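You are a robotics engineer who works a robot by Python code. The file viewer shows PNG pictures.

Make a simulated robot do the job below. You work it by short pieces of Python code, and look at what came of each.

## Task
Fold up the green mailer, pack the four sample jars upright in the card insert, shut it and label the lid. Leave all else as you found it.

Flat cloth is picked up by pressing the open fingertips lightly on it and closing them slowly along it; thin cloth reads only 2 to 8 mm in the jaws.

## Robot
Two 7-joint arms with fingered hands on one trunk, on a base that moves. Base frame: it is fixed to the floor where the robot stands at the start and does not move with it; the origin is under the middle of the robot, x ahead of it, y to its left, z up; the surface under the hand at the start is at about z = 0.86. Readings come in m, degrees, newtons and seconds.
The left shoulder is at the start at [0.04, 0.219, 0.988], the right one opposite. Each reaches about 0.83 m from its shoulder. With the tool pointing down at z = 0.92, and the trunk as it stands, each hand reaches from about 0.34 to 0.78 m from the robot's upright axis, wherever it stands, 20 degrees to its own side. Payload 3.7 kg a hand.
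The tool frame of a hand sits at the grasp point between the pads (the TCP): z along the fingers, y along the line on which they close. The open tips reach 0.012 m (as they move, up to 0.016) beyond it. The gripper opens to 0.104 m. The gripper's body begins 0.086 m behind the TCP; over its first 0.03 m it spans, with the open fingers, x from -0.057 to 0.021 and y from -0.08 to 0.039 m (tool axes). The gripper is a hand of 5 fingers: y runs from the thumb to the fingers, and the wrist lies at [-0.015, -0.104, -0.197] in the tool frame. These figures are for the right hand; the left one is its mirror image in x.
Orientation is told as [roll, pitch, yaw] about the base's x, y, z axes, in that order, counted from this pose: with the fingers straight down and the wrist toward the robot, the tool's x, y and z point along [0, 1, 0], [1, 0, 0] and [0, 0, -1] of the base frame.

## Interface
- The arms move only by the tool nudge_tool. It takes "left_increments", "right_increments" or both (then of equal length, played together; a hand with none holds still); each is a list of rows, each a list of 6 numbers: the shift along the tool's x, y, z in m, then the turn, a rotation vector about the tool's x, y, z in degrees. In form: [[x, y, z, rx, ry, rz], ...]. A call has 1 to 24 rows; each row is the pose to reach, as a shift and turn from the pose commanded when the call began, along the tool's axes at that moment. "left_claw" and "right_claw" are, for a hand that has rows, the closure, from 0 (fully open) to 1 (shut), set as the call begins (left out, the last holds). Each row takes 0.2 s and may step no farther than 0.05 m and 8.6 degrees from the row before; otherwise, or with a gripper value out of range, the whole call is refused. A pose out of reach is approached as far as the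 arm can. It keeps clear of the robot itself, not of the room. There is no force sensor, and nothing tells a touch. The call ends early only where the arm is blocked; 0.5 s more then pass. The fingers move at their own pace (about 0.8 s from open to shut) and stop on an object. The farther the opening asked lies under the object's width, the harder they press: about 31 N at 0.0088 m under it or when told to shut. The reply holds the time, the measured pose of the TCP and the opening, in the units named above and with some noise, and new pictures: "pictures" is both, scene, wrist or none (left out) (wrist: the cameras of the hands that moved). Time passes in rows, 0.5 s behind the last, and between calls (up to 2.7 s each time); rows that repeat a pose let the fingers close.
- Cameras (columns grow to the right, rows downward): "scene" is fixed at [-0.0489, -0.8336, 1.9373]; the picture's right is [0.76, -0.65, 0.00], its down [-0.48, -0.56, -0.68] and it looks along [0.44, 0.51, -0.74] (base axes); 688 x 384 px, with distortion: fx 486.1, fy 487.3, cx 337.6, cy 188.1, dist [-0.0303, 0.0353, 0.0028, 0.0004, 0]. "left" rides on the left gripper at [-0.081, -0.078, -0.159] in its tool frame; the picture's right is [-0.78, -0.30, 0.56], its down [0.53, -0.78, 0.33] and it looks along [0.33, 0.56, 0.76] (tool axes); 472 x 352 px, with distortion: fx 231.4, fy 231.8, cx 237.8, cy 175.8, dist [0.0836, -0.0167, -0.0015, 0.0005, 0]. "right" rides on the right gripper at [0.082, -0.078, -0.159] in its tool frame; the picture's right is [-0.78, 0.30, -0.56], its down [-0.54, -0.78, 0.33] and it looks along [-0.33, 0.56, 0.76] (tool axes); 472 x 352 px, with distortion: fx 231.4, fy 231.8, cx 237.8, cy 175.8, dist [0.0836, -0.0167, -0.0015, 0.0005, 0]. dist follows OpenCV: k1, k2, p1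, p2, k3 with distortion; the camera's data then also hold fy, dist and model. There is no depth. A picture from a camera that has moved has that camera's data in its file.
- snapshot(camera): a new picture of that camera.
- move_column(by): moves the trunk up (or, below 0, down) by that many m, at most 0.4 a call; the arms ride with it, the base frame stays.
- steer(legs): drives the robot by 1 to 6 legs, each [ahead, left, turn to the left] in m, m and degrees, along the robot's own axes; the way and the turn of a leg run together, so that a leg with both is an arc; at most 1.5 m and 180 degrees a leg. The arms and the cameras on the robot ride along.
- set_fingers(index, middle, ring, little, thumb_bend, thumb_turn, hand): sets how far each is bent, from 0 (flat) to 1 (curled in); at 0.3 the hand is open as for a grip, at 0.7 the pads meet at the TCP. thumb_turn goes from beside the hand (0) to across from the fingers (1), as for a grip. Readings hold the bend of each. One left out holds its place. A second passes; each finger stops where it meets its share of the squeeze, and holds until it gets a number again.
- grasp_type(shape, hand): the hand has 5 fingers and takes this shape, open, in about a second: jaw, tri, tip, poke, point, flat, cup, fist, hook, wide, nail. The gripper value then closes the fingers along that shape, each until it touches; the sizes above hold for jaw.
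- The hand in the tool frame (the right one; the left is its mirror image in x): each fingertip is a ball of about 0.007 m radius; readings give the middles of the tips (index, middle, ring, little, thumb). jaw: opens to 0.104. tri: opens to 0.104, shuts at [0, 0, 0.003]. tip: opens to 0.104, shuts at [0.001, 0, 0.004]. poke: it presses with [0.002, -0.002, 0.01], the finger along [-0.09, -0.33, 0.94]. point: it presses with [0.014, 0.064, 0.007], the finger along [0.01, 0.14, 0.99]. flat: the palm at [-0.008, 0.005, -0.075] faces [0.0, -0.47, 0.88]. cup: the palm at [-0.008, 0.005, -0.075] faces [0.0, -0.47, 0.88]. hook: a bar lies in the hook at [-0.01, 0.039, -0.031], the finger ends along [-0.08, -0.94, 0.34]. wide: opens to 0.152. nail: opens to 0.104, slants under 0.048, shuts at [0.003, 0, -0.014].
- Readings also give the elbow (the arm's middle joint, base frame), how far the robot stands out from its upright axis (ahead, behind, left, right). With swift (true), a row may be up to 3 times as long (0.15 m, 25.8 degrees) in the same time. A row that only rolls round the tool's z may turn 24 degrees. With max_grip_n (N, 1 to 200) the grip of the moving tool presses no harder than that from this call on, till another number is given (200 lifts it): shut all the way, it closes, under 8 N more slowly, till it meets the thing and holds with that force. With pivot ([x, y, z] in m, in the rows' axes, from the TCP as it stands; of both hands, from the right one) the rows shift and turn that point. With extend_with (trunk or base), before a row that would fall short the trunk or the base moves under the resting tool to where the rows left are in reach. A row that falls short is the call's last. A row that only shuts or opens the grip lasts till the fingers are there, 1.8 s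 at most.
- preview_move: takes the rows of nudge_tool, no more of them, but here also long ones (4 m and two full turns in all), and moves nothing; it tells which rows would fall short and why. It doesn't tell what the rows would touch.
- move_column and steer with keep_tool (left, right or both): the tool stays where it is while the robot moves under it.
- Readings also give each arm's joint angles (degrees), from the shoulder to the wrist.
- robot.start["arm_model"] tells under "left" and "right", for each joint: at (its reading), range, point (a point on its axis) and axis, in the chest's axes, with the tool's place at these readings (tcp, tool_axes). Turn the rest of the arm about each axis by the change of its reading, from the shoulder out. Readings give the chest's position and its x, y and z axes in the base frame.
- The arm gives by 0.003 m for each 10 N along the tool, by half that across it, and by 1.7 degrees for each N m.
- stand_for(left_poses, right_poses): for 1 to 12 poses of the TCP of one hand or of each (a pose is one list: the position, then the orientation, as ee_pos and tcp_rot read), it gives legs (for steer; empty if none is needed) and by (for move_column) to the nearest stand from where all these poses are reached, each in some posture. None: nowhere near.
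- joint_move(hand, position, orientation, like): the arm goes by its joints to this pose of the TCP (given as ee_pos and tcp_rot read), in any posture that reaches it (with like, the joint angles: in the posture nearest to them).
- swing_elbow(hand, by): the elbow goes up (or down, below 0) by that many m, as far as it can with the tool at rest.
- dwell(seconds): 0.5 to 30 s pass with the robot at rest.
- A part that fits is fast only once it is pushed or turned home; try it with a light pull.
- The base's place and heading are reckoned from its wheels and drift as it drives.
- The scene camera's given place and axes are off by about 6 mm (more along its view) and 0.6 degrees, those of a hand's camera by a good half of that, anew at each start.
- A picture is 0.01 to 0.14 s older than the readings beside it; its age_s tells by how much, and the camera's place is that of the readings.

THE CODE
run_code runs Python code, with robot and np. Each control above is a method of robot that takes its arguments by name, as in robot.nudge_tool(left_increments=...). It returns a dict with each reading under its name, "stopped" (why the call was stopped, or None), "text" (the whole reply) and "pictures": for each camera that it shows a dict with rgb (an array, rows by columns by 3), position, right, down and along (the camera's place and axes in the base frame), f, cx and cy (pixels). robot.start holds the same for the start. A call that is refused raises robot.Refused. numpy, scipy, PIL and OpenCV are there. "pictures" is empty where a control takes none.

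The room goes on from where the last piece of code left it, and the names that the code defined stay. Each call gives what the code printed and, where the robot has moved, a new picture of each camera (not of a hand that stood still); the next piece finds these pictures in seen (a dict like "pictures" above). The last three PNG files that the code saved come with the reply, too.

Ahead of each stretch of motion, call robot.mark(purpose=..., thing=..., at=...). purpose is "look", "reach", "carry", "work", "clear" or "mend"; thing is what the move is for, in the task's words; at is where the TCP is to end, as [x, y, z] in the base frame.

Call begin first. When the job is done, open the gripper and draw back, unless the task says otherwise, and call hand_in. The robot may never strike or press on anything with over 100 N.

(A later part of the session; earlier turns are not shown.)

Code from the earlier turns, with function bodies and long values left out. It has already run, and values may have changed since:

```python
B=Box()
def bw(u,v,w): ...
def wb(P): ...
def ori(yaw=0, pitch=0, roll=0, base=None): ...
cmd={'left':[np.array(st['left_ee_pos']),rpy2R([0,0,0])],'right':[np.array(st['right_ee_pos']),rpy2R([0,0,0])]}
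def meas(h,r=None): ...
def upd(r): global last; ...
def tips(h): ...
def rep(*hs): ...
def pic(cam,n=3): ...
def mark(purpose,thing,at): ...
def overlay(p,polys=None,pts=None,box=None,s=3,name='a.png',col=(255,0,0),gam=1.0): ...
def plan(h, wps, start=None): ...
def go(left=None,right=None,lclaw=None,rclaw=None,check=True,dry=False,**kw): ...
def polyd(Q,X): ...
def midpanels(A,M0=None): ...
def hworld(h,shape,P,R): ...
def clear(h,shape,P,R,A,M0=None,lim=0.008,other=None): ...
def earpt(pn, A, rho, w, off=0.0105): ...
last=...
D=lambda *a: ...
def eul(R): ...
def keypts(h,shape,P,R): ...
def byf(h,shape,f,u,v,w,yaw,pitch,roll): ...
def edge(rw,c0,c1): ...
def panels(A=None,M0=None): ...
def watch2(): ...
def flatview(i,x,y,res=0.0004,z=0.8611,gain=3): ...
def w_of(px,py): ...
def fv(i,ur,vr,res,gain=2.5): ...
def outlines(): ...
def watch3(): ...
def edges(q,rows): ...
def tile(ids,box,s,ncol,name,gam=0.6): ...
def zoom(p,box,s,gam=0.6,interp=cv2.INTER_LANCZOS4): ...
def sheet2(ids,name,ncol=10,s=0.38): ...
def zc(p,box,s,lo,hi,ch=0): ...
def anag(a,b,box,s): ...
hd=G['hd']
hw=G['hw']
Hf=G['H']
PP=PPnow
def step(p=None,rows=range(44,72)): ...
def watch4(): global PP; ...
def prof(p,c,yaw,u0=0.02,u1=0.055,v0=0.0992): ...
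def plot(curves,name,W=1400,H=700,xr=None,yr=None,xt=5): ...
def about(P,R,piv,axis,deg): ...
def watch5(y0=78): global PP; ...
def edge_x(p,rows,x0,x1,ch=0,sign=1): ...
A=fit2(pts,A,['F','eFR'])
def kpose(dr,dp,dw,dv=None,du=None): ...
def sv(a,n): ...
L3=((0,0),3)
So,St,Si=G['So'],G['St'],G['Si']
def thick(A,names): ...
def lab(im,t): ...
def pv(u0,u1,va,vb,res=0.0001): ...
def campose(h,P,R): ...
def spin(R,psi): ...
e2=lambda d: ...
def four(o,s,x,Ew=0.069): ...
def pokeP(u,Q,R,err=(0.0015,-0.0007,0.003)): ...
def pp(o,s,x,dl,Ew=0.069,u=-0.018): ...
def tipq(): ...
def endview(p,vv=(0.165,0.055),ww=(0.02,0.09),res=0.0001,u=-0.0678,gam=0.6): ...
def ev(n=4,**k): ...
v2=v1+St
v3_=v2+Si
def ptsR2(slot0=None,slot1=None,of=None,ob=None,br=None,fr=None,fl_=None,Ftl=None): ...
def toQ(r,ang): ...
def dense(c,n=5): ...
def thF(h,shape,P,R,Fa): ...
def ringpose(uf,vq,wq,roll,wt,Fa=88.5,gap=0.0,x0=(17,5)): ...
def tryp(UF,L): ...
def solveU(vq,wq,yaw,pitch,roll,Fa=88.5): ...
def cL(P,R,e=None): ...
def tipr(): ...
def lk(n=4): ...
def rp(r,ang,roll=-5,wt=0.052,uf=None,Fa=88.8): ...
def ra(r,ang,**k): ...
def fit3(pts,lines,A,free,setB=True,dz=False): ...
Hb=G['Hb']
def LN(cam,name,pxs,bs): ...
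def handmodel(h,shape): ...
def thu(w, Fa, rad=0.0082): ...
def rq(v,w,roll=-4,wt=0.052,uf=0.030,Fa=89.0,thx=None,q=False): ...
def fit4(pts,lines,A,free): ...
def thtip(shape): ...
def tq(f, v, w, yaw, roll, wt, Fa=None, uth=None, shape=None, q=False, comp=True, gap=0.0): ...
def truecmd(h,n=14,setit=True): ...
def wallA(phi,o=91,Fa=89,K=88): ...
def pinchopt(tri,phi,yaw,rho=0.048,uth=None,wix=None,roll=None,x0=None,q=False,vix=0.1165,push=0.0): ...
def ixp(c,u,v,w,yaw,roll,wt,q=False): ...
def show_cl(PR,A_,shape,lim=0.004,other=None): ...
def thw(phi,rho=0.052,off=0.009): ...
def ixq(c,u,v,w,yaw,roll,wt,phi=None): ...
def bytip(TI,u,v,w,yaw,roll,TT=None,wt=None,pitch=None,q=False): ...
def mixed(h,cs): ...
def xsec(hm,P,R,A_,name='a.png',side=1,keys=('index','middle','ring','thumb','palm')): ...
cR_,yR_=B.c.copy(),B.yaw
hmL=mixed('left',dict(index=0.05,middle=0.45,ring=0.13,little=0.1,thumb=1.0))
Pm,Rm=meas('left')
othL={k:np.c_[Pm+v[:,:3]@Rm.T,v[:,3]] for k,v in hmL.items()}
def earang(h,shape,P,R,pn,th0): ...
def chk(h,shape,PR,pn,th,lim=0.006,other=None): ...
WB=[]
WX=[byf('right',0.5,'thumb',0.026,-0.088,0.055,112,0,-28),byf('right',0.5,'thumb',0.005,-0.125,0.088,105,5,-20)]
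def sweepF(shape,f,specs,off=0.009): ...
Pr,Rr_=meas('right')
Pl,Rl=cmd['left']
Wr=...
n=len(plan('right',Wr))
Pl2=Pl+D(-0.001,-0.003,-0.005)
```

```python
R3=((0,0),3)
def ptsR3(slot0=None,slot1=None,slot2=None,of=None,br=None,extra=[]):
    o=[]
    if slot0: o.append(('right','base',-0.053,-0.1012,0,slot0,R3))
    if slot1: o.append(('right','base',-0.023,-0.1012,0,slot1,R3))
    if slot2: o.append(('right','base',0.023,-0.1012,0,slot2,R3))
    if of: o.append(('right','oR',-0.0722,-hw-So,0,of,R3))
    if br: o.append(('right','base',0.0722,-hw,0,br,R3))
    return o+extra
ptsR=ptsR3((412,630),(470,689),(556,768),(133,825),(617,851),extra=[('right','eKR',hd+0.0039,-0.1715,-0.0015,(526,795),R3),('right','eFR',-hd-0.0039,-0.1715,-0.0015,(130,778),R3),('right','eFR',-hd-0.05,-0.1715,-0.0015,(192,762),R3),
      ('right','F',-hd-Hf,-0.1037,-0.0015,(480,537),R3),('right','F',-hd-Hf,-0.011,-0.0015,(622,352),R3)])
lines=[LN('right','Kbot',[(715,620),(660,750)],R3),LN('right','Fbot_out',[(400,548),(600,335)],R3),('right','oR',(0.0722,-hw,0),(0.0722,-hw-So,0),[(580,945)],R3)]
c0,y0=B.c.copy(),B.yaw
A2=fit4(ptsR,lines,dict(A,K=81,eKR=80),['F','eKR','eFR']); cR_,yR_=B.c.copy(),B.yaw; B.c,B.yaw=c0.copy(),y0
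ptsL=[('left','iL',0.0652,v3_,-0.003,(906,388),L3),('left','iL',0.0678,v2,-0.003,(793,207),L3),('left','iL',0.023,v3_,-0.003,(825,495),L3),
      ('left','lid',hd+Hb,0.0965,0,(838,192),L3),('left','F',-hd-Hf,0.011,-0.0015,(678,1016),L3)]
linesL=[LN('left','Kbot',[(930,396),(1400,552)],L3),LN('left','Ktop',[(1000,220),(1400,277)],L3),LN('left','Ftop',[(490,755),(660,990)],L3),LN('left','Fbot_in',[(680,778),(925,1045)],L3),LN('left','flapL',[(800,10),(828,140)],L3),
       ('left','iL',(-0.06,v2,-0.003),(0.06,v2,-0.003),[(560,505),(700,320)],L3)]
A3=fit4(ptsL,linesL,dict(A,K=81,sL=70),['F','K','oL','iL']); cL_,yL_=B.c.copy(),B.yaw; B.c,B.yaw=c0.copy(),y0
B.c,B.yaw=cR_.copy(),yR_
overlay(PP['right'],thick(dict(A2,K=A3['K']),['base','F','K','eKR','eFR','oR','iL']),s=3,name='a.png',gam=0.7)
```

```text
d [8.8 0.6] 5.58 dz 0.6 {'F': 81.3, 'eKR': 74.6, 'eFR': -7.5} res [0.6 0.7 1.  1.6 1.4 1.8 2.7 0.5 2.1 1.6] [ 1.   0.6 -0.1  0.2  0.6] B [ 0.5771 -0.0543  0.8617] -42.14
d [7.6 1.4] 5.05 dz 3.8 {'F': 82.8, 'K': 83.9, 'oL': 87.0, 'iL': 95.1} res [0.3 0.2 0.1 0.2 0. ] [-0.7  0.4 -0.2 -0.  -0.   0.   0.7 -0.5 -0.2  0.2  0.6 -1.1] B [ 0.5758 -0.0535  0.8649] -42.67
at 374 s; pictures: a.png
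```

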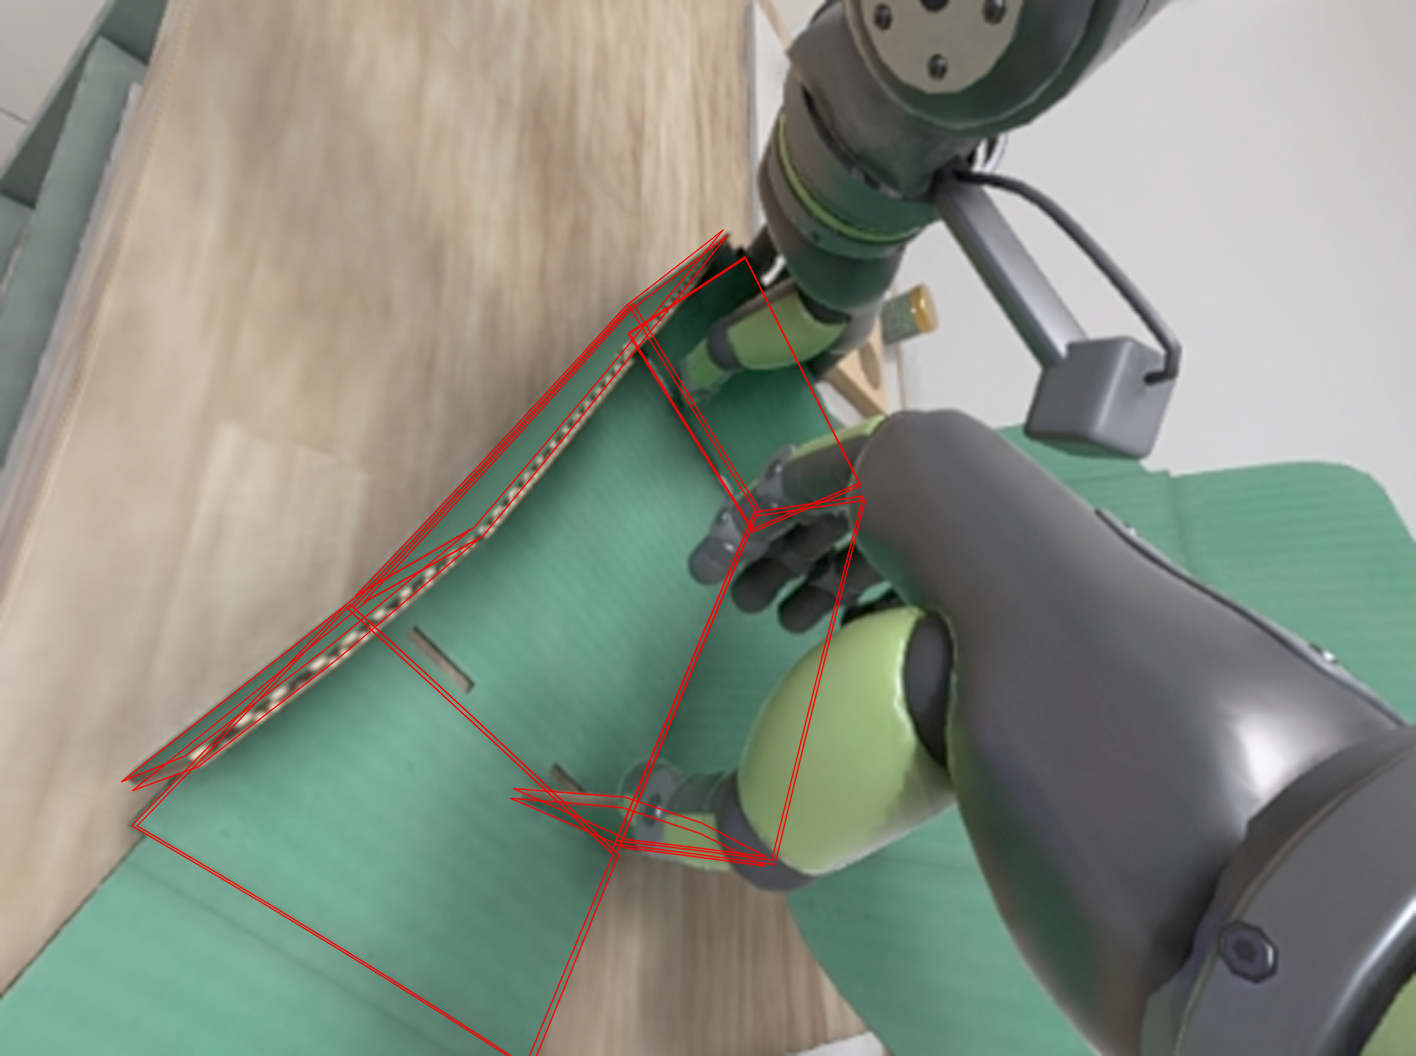

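```python
B.c=np.array([0.5771,-0.0543,0.8611]); B.yaw=-42.2
A.update(F=82,K=83,eKR=76,eFR=-7)
hmL=mixed('left',dict(index=0.05,middle=0.45,ring=0.13,little=0.1,thumb=1.0)); Pm,Rm=meas('left')
othL={k:np.c_[Pm+v[:,:3]@Rm.T,v[:,3]] for k,v in hmL.items()}
WF=sweepF(0.5,'index',((-22,0.056,0.043,82,16,-3,'ring'),(20,0.056,0.043,80,16,-5,'ring'),(55,0.053,0.043,78,16,-8,'middle'),(88,0.05,0.043,76,16,-10,'index'),(122,0.05,0.043,76,16,-5,'index')))
P0,R0=WF[0]; Wup=[(P0+D(0.035,0.01,0.05),ori(90,12,-8)),(P0+D(0,0,0.035),R0)]
for PR in plan('right',Wup+[WF[0]]): print(clear('right',0.5,*PR,A,lim=0.008,other=othL))
hf=handmodel('right','flat')
for k in ('index','middle','ring','little','thumb'): print(k,np.round(hf[k][[0,len(hf[k])//2,-1]],4).tolist())
print(np.round(hf['palm'],3).tolist())
```

```text
[-0.107 -0.153  0.043] ix [-0.1404, -0.1471, 0.0384] th [-0.1434, -0.2112, 0.0215] cam [-0.245 -0.284  0.163]
  th -22 -> -22.0 [(0, 'little11', 'eFR'), (0, 'ring10', 'eFR')]
[-0.067 -0.16   0.043] ix [-0.0996, -0.1528, 0.0373] th [-0.1048, -0.2168, 0.0205] cam [-0.214 -0.285  0.158]
  th 20 -> 27.0 [(0, 'little11', 'eFR')]
[-0.039 -0.142  0.043] ix [-0.0553, -0.1384, 0.0412] th [-0.063, -0.2021, 0.0248] cam [-0.182 -0.263  0.158]
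  th 55 -> 59.0 [(0, 'ring10', 'eFR'), (4, 'middle8', 'eFR')]
[-0.027 -0.115  0.043] ix [-0.0274, -0.1153, 0.043] th [-0.0373, -0.1788, 0.0268] cam [-0.163 -0.233  0.156]
  th 88 -> 63.0 [(0, 'ring11', 'eKR'), (2, 'index7', 'eFR')]
[-0.03  -0.086  0.043] ix [-0.0299, -0.0857, 0.043] th [-0.0396, -0.1491, 0.0263] cam [-0.154 -0.209  0.164]
  th 122 -> 122.0 [(0, 'index8', 'eFR')]
[]
[]
[]
[]
[]
[]
[(0, 'little11', 'eFR')]
index [[0.007, 0.033, -0.068, 0.0105], [0.0098, 0.068, -0.047, 0.009], [0.0127, 0.099, -0.022, 0.0072]]
middle [[-0.011, 0.034, -0.071, 0.0105], [-0.0108, 0.0733, -0.0465, 0.009], [-0.0107, 0.1085, -0.018, 0.0072]]
ring [[-0.029, 0.033, -0.073, 0.0105], [-0.0312, 0.0685, -0.0495, 0.009], [-0.0333, 0.1, -0.022, 0.0072]]
little [[-0.046, 0.03, -0.078, 0.0105], [-0.0506, 0.056, -0.0585, 0.009], [-0.0553, 0.078, -0.035, 0.0072]]
thumb [[0.005, -0.025, -0.093, 0.016], [0.029, 0.006, -0.069, 0.011], [0.042, 0.061, -0.045, 0.0075]]
[[0.007, 0.029, -0.076, 0.016], [0.007, 0.012, -0.087, 0.016], [0.007, -0.005, -0.097, 0.016], [0.007, -0.022, -0.107, 0.016], [0.007, -0.039, -0.117, 0.016], [-0.01, 0.029, -0.076, 0.016], [-0.01, 0.012, -0.087, 0.016], [-0.01, -0.005, -0.097, 0.016], [-0.01, -0.022, -0.107, 0.016], [-0.01, -0.039, -0.117, 0.016], [-0.026, 0.029, -0.076, 0.016], [-0.026, 0.012, -0.087, 0.016], [-0.026, -0.005, -0.097, 0.016], [-0.026, -0.022, -0.107, 0.016], [-0.026, -0.039, -0.117, 0.016], [-0.042, 0.029, -0.076, 0.016], [-0.042, 0.012, -0.087, 0.016], [-0.042, -0.005, -0.097, 0.016], [-0.042, -0.022, -0.107, 0.016], [-0.042, -0.039, -0.117, 0.016], [0.0, -0.055, -0.115, 0.018], [-0.03, -0.055, -0.115, 0.018]]
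at 374 s; pictures: none, as the robot has not moved
```

```python
TF=np.array([-0.0105,0.082,-0.0385])   # point on the flat fingers' axis between index and ring
def flatP(u,v,w,yaw=90,pitch=22,roll=0):
    R=ori(yaw,pitch,roll); return bw(u,v,w)-R@TF,R
Hov=flatP(0,-0.122,0.120)
Wr=Wup+[(*WF[0],2)]+[(*p,2) for p in WF[1:]]+[(*WF[-1],1),(WF[-1][0]+D(0.0,-0.05,0.012),WF[-1][1],2),Hov]
print(keypts('right',0.5,*Hov), clear('right',0.5,*Hov,dict(A,eFR=70),lim=0.01,other=othL), clear('right','flat',*Hov,dict(A,eFR=70),lim=0.01,other=othL))
mark('work','front right ear of the green mailer',WF[-1][0])
go(right=Wr)
mark('reach','right ears of the green mailer',flatP(0,-0.118,0.065)[0])
r=upd(robot.grasp_type(shape='flat',hand='right')); rep()
print(last['right_fingertips'])
def lk2(n=3):
    PP['left']=pic('left',n); PP['right']=pic('right',n); PP['scene']=pic('scene',4)
    sv(zoom(PP['left'],(0,0,472,352),3,0.7),'a.png'); sv(zoom(PP['right'],(0,0,472,352),3,0.7),'b.png'); sv(zoom(PP['scene'],(240,110,400,270),7,0.7),'c.png')
lk2()
```

```text
{'th': [-0.0105, -0.2128, 0.0364], 'ix': [-0.0165, -0.1512, 0.0602], 'mid': [0.0005, -0.151, 0.0597], 'rpip': [0.0175, -0.1576, 0.1], 'rdip': [0.0175, -0.154, 0.079]} [] []
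right tcp [ 0.446  -0.1824  0.9154] box [-0.0111 -0.183   0.0543] err mm [-0.6  0.6  0.7] deg [0.3 0.3 0.2] gap 0.0528 bend [0.5, 0.5, 0.5, 0.5, 0.5, 1.0] q [ 60  53 -56  90 105 -47 -39]
left tcp [0.6088 0.0253 0.8823] box [-0.03    0.0803  0.0212] err mm [2.2 0.7 4.5] deg [ 0.6 -0.2 -0.1] gap 0.0415 bend [0.32, 0.46, 0.35, 0.35, 0.77, 1.0] q [ 67   3 -52  57  16 -82  69]
right tcp [ 0.4457 -0.1827  0.9152] box [-0.0111 -0.1834  0.0541] err mm [-0.6  0.2  0.5] deg [ 0.1  0.2 -0. ] gap 0.0958 bend [0.04, 0.02, 0.06, 0.06, 0.33, 0.19] q [ 60  53 -56  90 105 -47 -39]
[[0.0115, 0.0923, -0.019], [-0.0111, 0.104, -0.0171], [-0.0321, 0.0909, -0.0172], [-0.0543, 0.0734, -0.0335], [0.0447, 0.0538, -0.0454]]
at 380 s; pictures: scene, right, a.png, b.png, c.png
```

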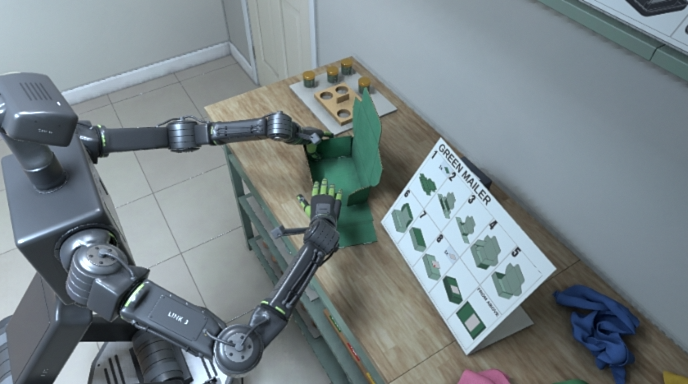

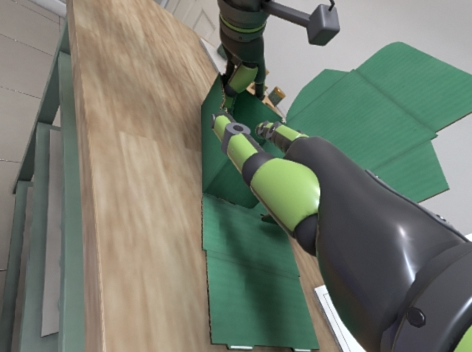

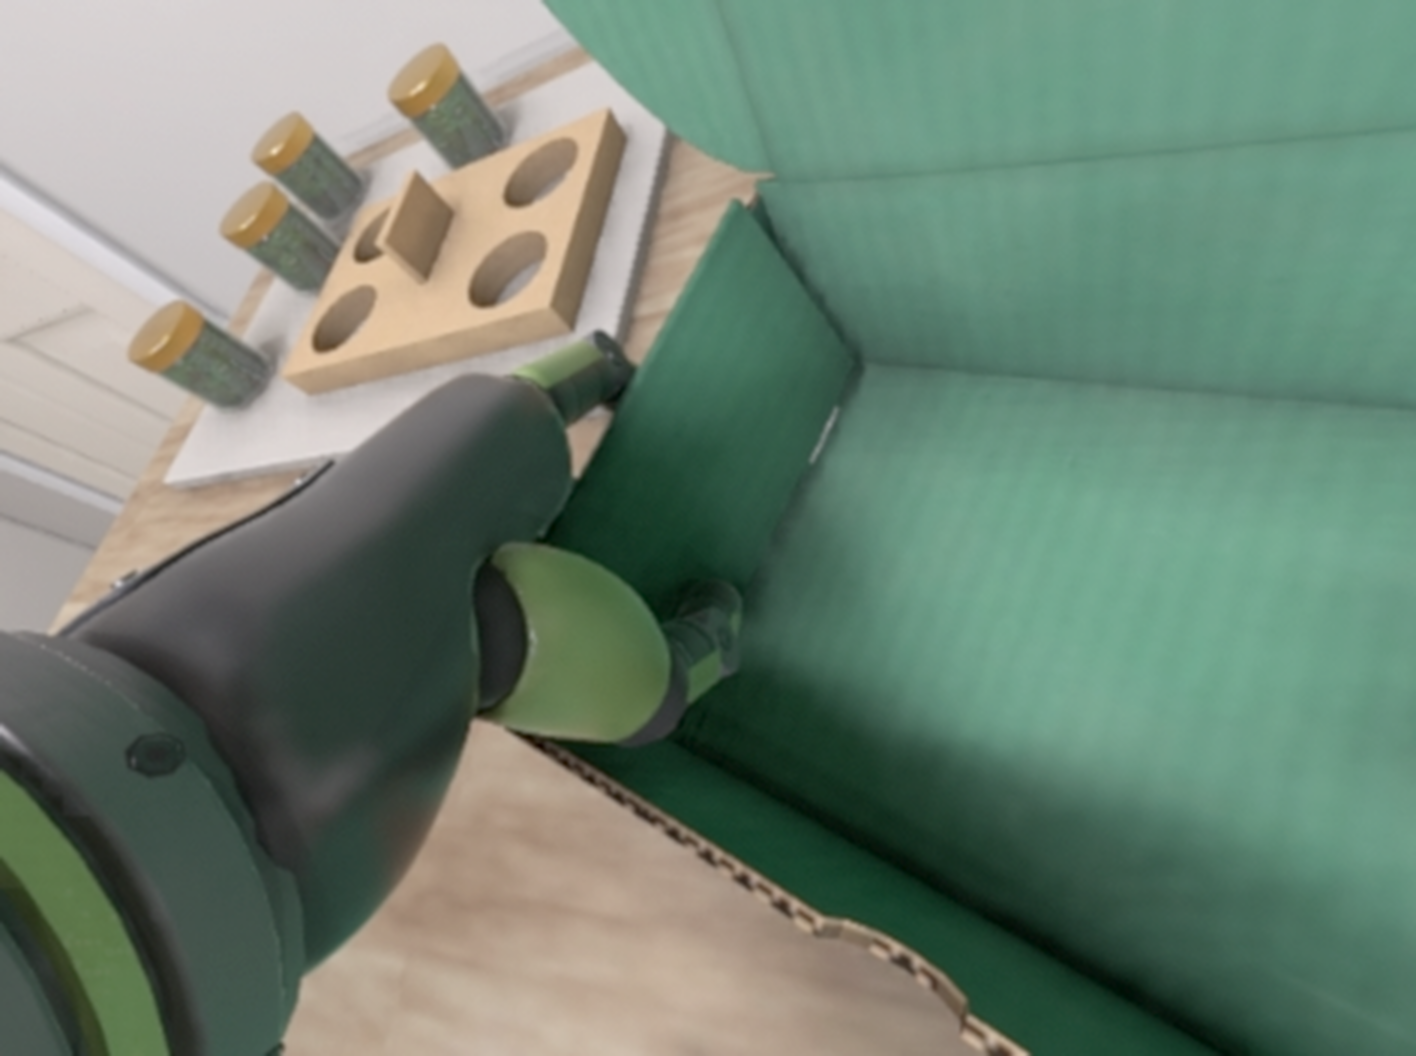

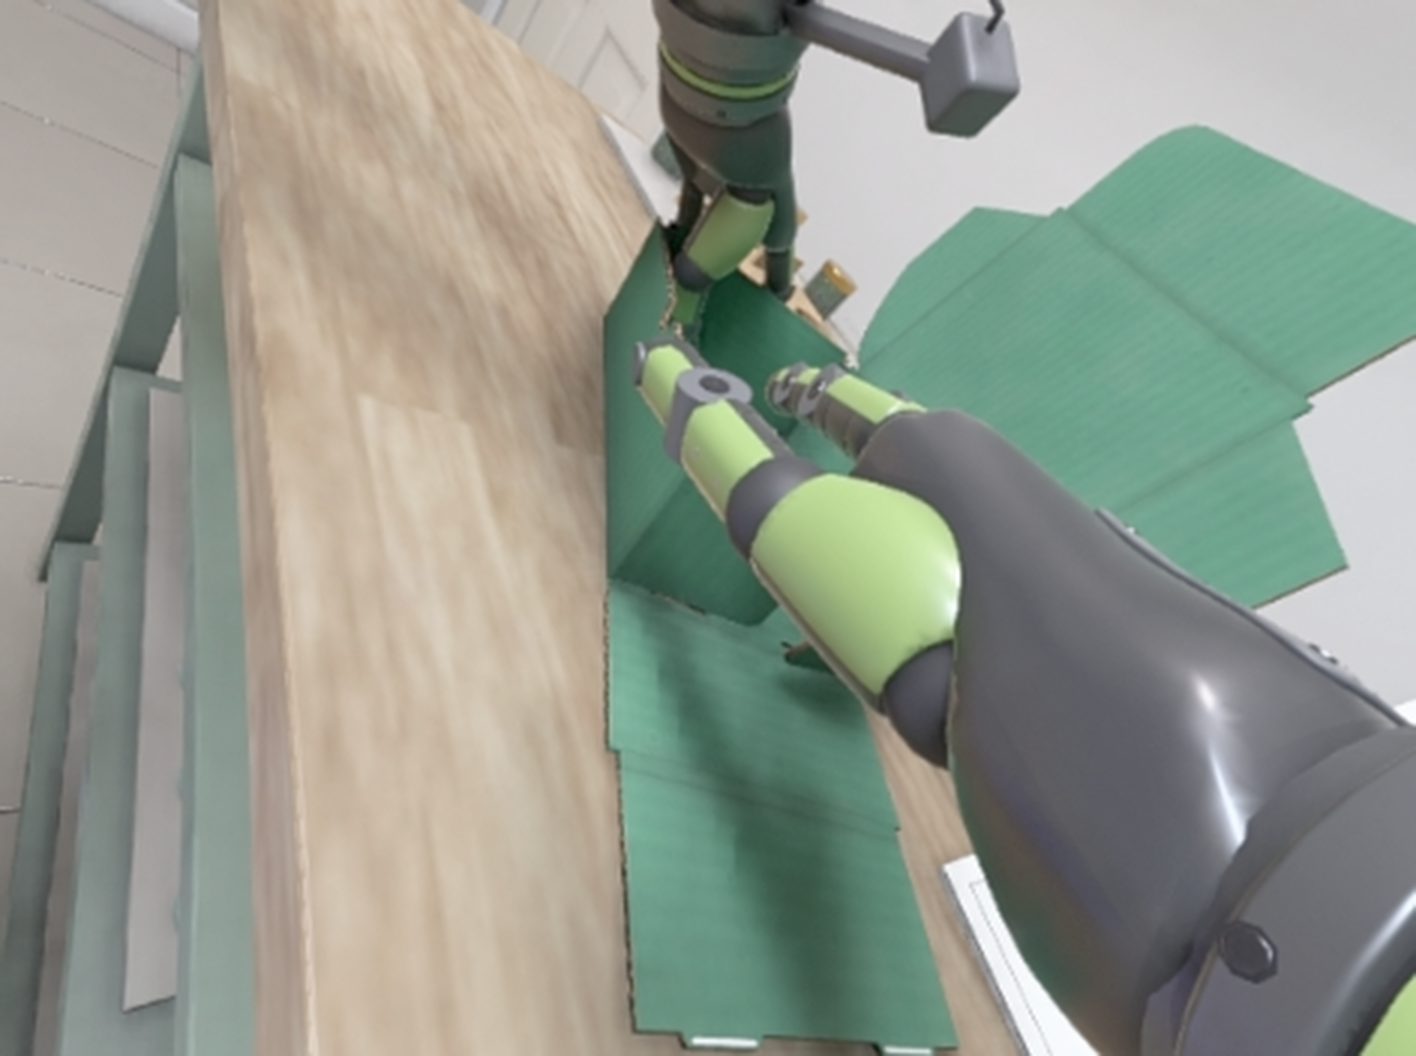

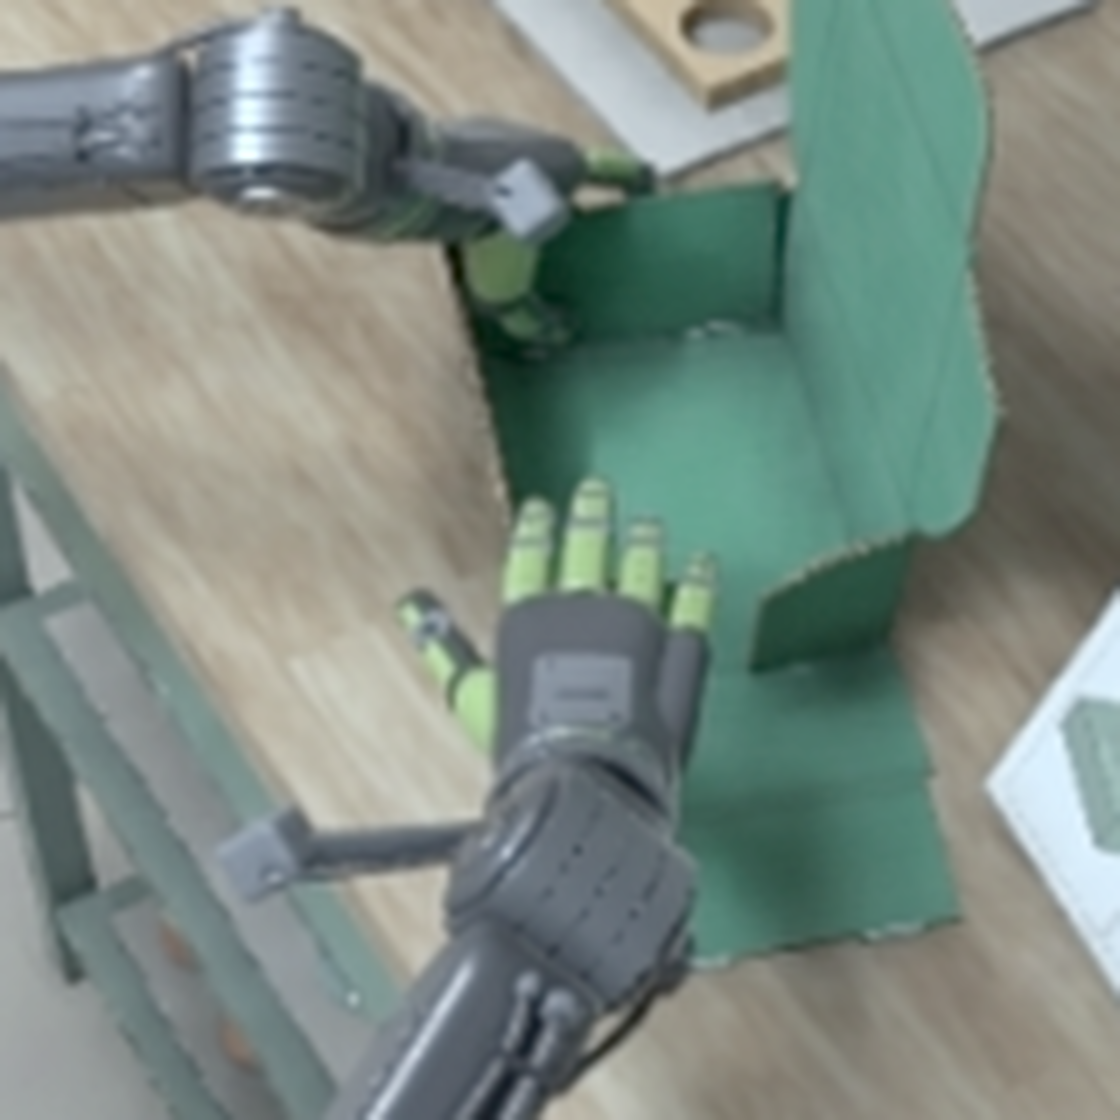

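```python
ptsR=[('right','oR',-0.0722,-hw-So,0,(611,748),R3),('right','oR',0.0722,-hw-So,0,(899,829),R3),('right','iR',-0.0652,-v3_,0,(636,1028),R3),('right','iR',0.0652,-v3_,0,(958,1046),R3),
      ('right','base',-0.0722,-hw,0,(609,585),R3),('right','base',-0.0722,0.1037,-0.002,(605,318),R3),('right','F',-hd-Hf,0.1037,-0.0015,(659,222),R3),
      ('right','eKR',hd+0.0039,-0.1715,-0.0015,(785,652),R3),('right','eFR',-hd-0.0039,-0.1715,-0.003,(755,625),R3),
      ('right','lid',hd+Hb+0.1385,0.0965,0,(1062,209),R3),('right','lid',hd+Hb+0.1385,-0.0965,0,(1311,408),R3),('right','lid',hd+Hb,0.0965,0,(860,368),R3)]
c0,y0=B.c.copy(),B.yaw
B.c=c0+np.array([0.02,0,0]); B.yaw=-29
A2=fit4(ptsR,[],dict(A,K=83,eKR=76,eFR=76),['F','eKR','eFR','lid']); cR_,yR_=B.c.copy(),B.yaw
ptsL=[('left','iL',0.0652,v3_,-0.003,(859,364),L3),('left','iL',0.0678,v2,-0.003,(738,200),L3),('left','iL',0.023,v3_,-0.003,(803,466),L3),
      ('left','lid',hd+Hb,0.0965,0,(773,179),L3),('left','F',-hd-Hf,0.011,-0.0015,(820,925),L3),('left','F',-hd-Hf,-0.011,-0.0015,(965,1015),L3)]
linesL=[LN('left','Kbot',[(890,366),(1400,408)],L3),LN('left','Ktop',[(900,173),(1400,131)],L3),LN('left','Ftop',[(560,757),(790,905)],L3),LN('left','Fbot_in',[(700,757),(1210,1045)],L3),LN('left','flapL',[(722,10),(760,140)],L3),
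       ('left','iL',(-0.06,v2,-0.003),(0.06,v2,-0.003),[(570,490),(680,293)],L3)]
A3=fit4(ptsL,linesL,dict(A,K=81,sL=70),['F','K','oL','iL']); cL_,yL_=B.c.copy(),B.yaw
print([np.round(wb(t),4) for t in tips('left')],eul(meas('left')[1]),last['left_fingertips'])
B.c,B.yaw=cR_.copy(),yR_
overlay(PP['right'],thick(A2,['base','F','K','eKR','eFR','oR','iR','lid']),s=3,name='a.png',gam=0.7)
overlay(PP['scene'],thick(A2,['base','F','K','eKR','eFR','oR','iR','lid']),box=(270,80,400,260),s=7,name='b.png',gam=0.7)
```

```text
d [ 4.3 -9.5] -0.23 dz 0.9 {'F': 83.4, 'eKR': 77.1, 'eFR': 88.0, 'lid': -0.9} res [1.2 0.7 0.5 0.4 0.8 0.9 1.  2.6 0.3 0.4 0.1 1.9] [] B [ 0.6014 -0.0638  0.862 ] -29.23
d [-0.5  0.8] -0.18 dz 2.5 {'F': 83.2, 'K': 83.7, 'oL': 86.8, 'iL': 95.9} res [1.6 1.5 0.9 0.7 0.6 1.9] [-0.6  0.1 -0.2 -0.8 -0.8 -0.3 -0.4  0.2  0.3 -0.2 -0.5 -0.7] B [ 0.6009 -0.0631  0.8636] -29.41
[array([0.0139, 0.1172, 0.0346]), array([-0.0285,  0.1162,  0.0087]), array([-0.0222,  0.1384,  0.0193]), array([-0.0335,  0.1485,  0.0338]), array([-0.0313,  0.0841,  0.0258])] [47.2  2.6 -8.9] [[-0.0138, 0.0614, -0.0086], [0.0201, 0.0308, 0.0109], [0.0289, 0.0518, -0.0002], [0.0416, 0.0522, -0.0169], [-0.0023, 0.0061, -0.004]]
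at 380 s; pictures: a.png, b.png
```

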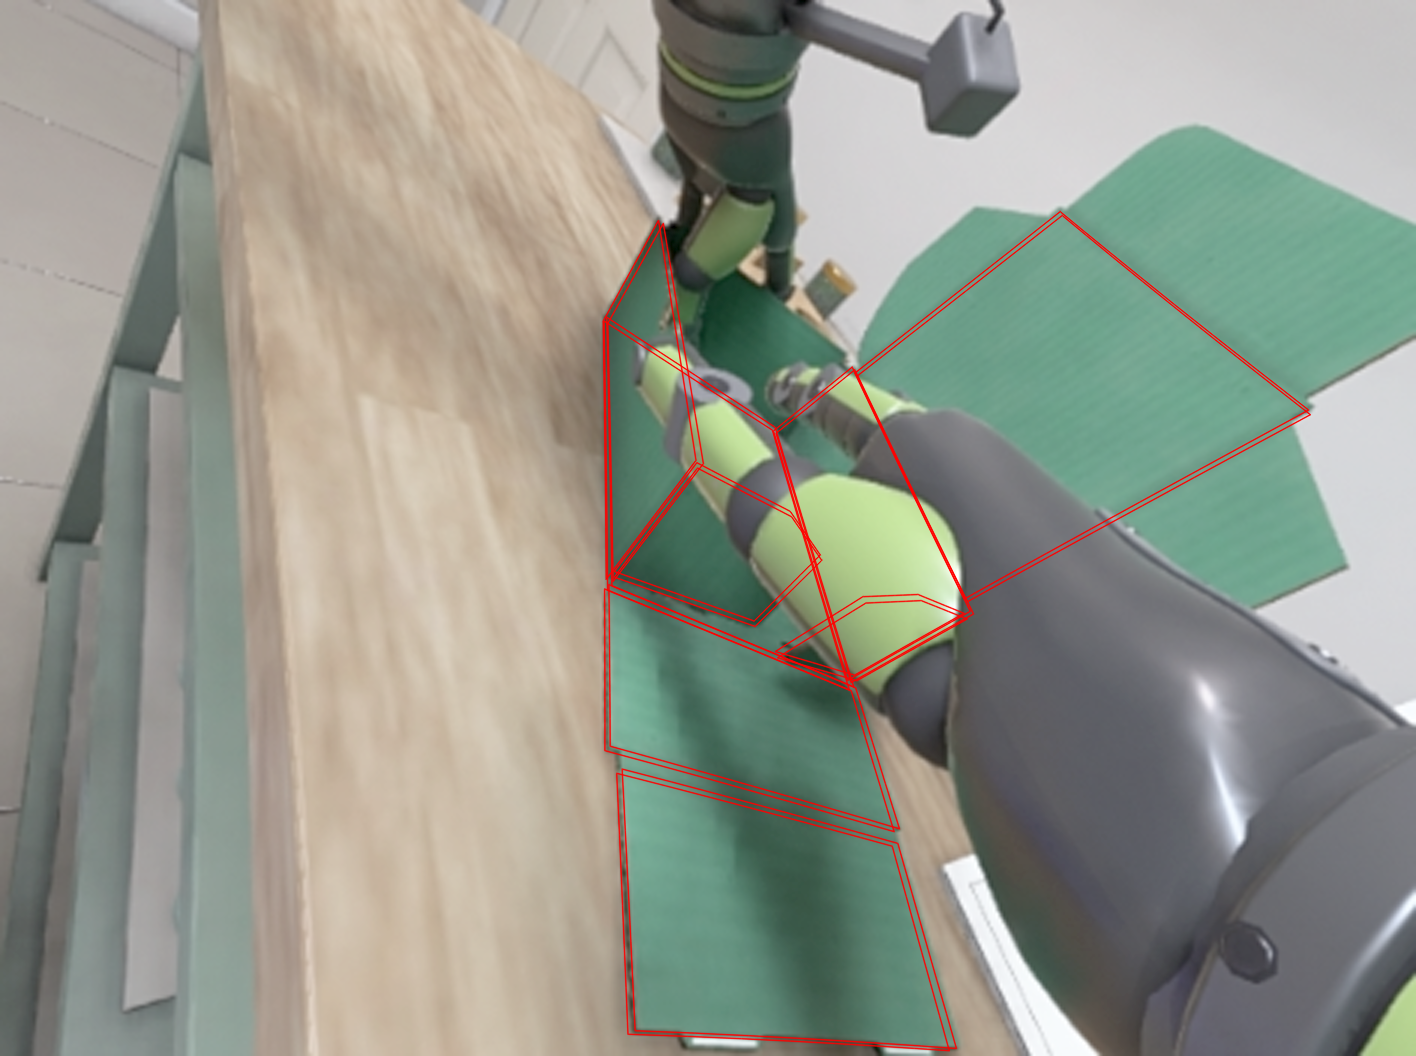

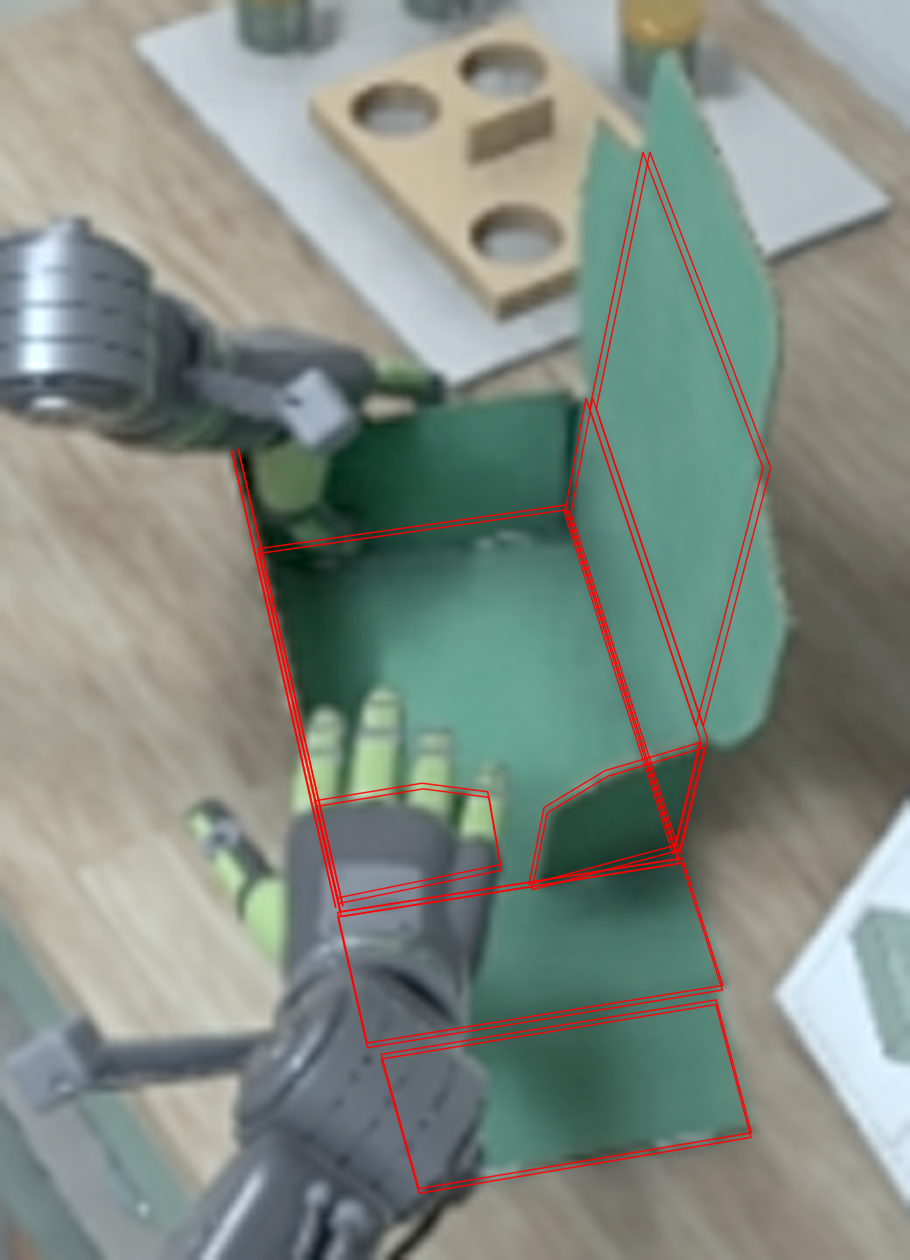

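```python
B.c=np.array([0.6012,-0.0635,0.8611]); B.yaw=-29.3
A.update(F=83,K=83.5,eKR=77,eFR=88,lid=-1,oL=88,sL=68,iL=93)
def adjusted(h,shape):
    o={k:v.copy() for k,v in handmodel(h,shape).items()}; T=np.array(last[h+'_fingertips'])
    for i,k in enumerate(('index','middle','ring','little','thumb')):
        v=o[k]; s=np.linspace(0,1,len(v))**1.5; v[:,:3]+=s[:,None]*(T[i]-v[-1,:3]); o[k]=dense(v,3)
    return o
hfl=adjusted('right','flat')
def wallang(hm,P,R,wall,ear):
    W={k:np.c_[P+v[:,:3]@R.T,v[:,3]] for k,v in hm.items()}
    for a in np.arange(78,100,0.25):
        Q=midpanels(dict(A,**{wall:a}))[ear]
        ds={k:(polyd(Q,v[:,:3])-v[:,3]) for k,v in W.items()}; k=min(ds,key=lambda k:ds[k].min())
        if ds[k].min()>0: return a,k,np.round(wb(W[k][ds[k].argmin(),:3]),3).tolist()
    return None
for u,roll in ((0,0),(0.003,-8),(0.0,-8),(0.003,-12)):
    for w in (0.074,0.069):
        P,R=flatP(u,-0.106,w,90,22,roll); print(u,roll,w,wallang(hfl,P,R,'F','eFR'),wallang(hfl,P,R,'K','eKR'))
```

```text
0 0 0.074 (np.float64(92.5), 'index', [-0.021, -0.105, 0.066]) (np.float64(97.0), 'little', [0.044, -0.112, 0.066])
0 0 0.069 None None
0.003 -8 0.074 (np.float64(92.5), 'index', [-0.017, -0.104, 0.064]) (np.float64(83.25), 'little', [0.047, -0.114, 0.072])
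0.003 -8 0.069 None (np.float64(95.25), 'ring', [0.024, -0.111, 0.066])
0.0 -8 0.074 (np.float64(97.0), 'index', [-0.02, -0.104, 0.064]) (np.float64(84.0), 'little', [0.044, -0.114, 0.072])
0.0 -8 0.069 None (np.float64(92.0), 'little', [0.044, -0.114, 0.067])
0.003 -12 0.074 (np.float64(95.0), 'index', [-0.016, -0.103, 0.062]) (np.float64(78.5), 'little', [0.047, -0.116, 0.075])
0.003 -12 0.069 None (np.float64(93.25), 'ring', [0.024, -0.111, 0.067])
at 380 s; pictures: none, as the robot has not moved
```

```python
Wr=[flatP(0.002,-0.108,0.095,90,22,-5),(*flatP(0.002,-0.106,0.066,90,22,-5),3)]
hmL=mixed('left',dict(index=0.05,middle=0.45,ring=0.13,little=0.1,thumb=1.0)); Pm,Rm=meas('left')
othL={k:np.c_[Pm+v[:,:3]@Rm.T,v[:,3]] for k,v in hmL.items()}
print(clear('right','flat',*Wr[-1][:2],dict(A,F=91,K=91),lim=0.008,other=othL))
mark('work','right ears of the green mailer',Wr[-1][0])
go(right=Wr); rep('left'); print(last['right_fingertips'],[np.round(wb(t),4) for t in tips('right')])
lk2()
```

```text
[(-6, 'little7', 'eKR'), (-3, 'index5', 'eFR'), (0, 'ring5', 'eKR')]
right tcp [ 0.5163 -0.2061  0.8626] box [-0.0043 -0.1659  0.0015] err mm [0.9 1.4 2.6] deg [ 1.  -0.1 -0.4] gap 0.0003 bend [0.0, 0.0, 0.0, 0.0, 0.32, 0.0] q [ 63  36 -53  55 114 -61 -74]
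left tcp [0.6088 0.0255 0.8824] box [-0.0369  0.0813  0.0213] err mm [2.3 0.4 4.6] deg [ 0.5 -0.3 -0.1] gap 0.0417 bend [0.32, 0.46, 0.35, 0.35, 0.77, 1.0] q [ 67   3 -52  58  16 -82  69]
[[0.0088, 0.096, -0.0233], [-0.0108, 0.106, -0.019], [-0.033, 0.0969, -0.0229], [-0.0552, 0.0768, -0.0391], [0.0414, 0.0579, -0.0472]] [array([-0.0145, -0.0862,  0.0597]), array([ 0.0054, -0.0762,  0.0612]), array([ 0.0271, -0.087 ,  0.0631]), array([ 0.0476, -0.1127,  0.0719]), array([-0.0494, -0.1292,  0.064 ])]
at 382 s; pictures: scene, right, a.png, b.png, c.png
```

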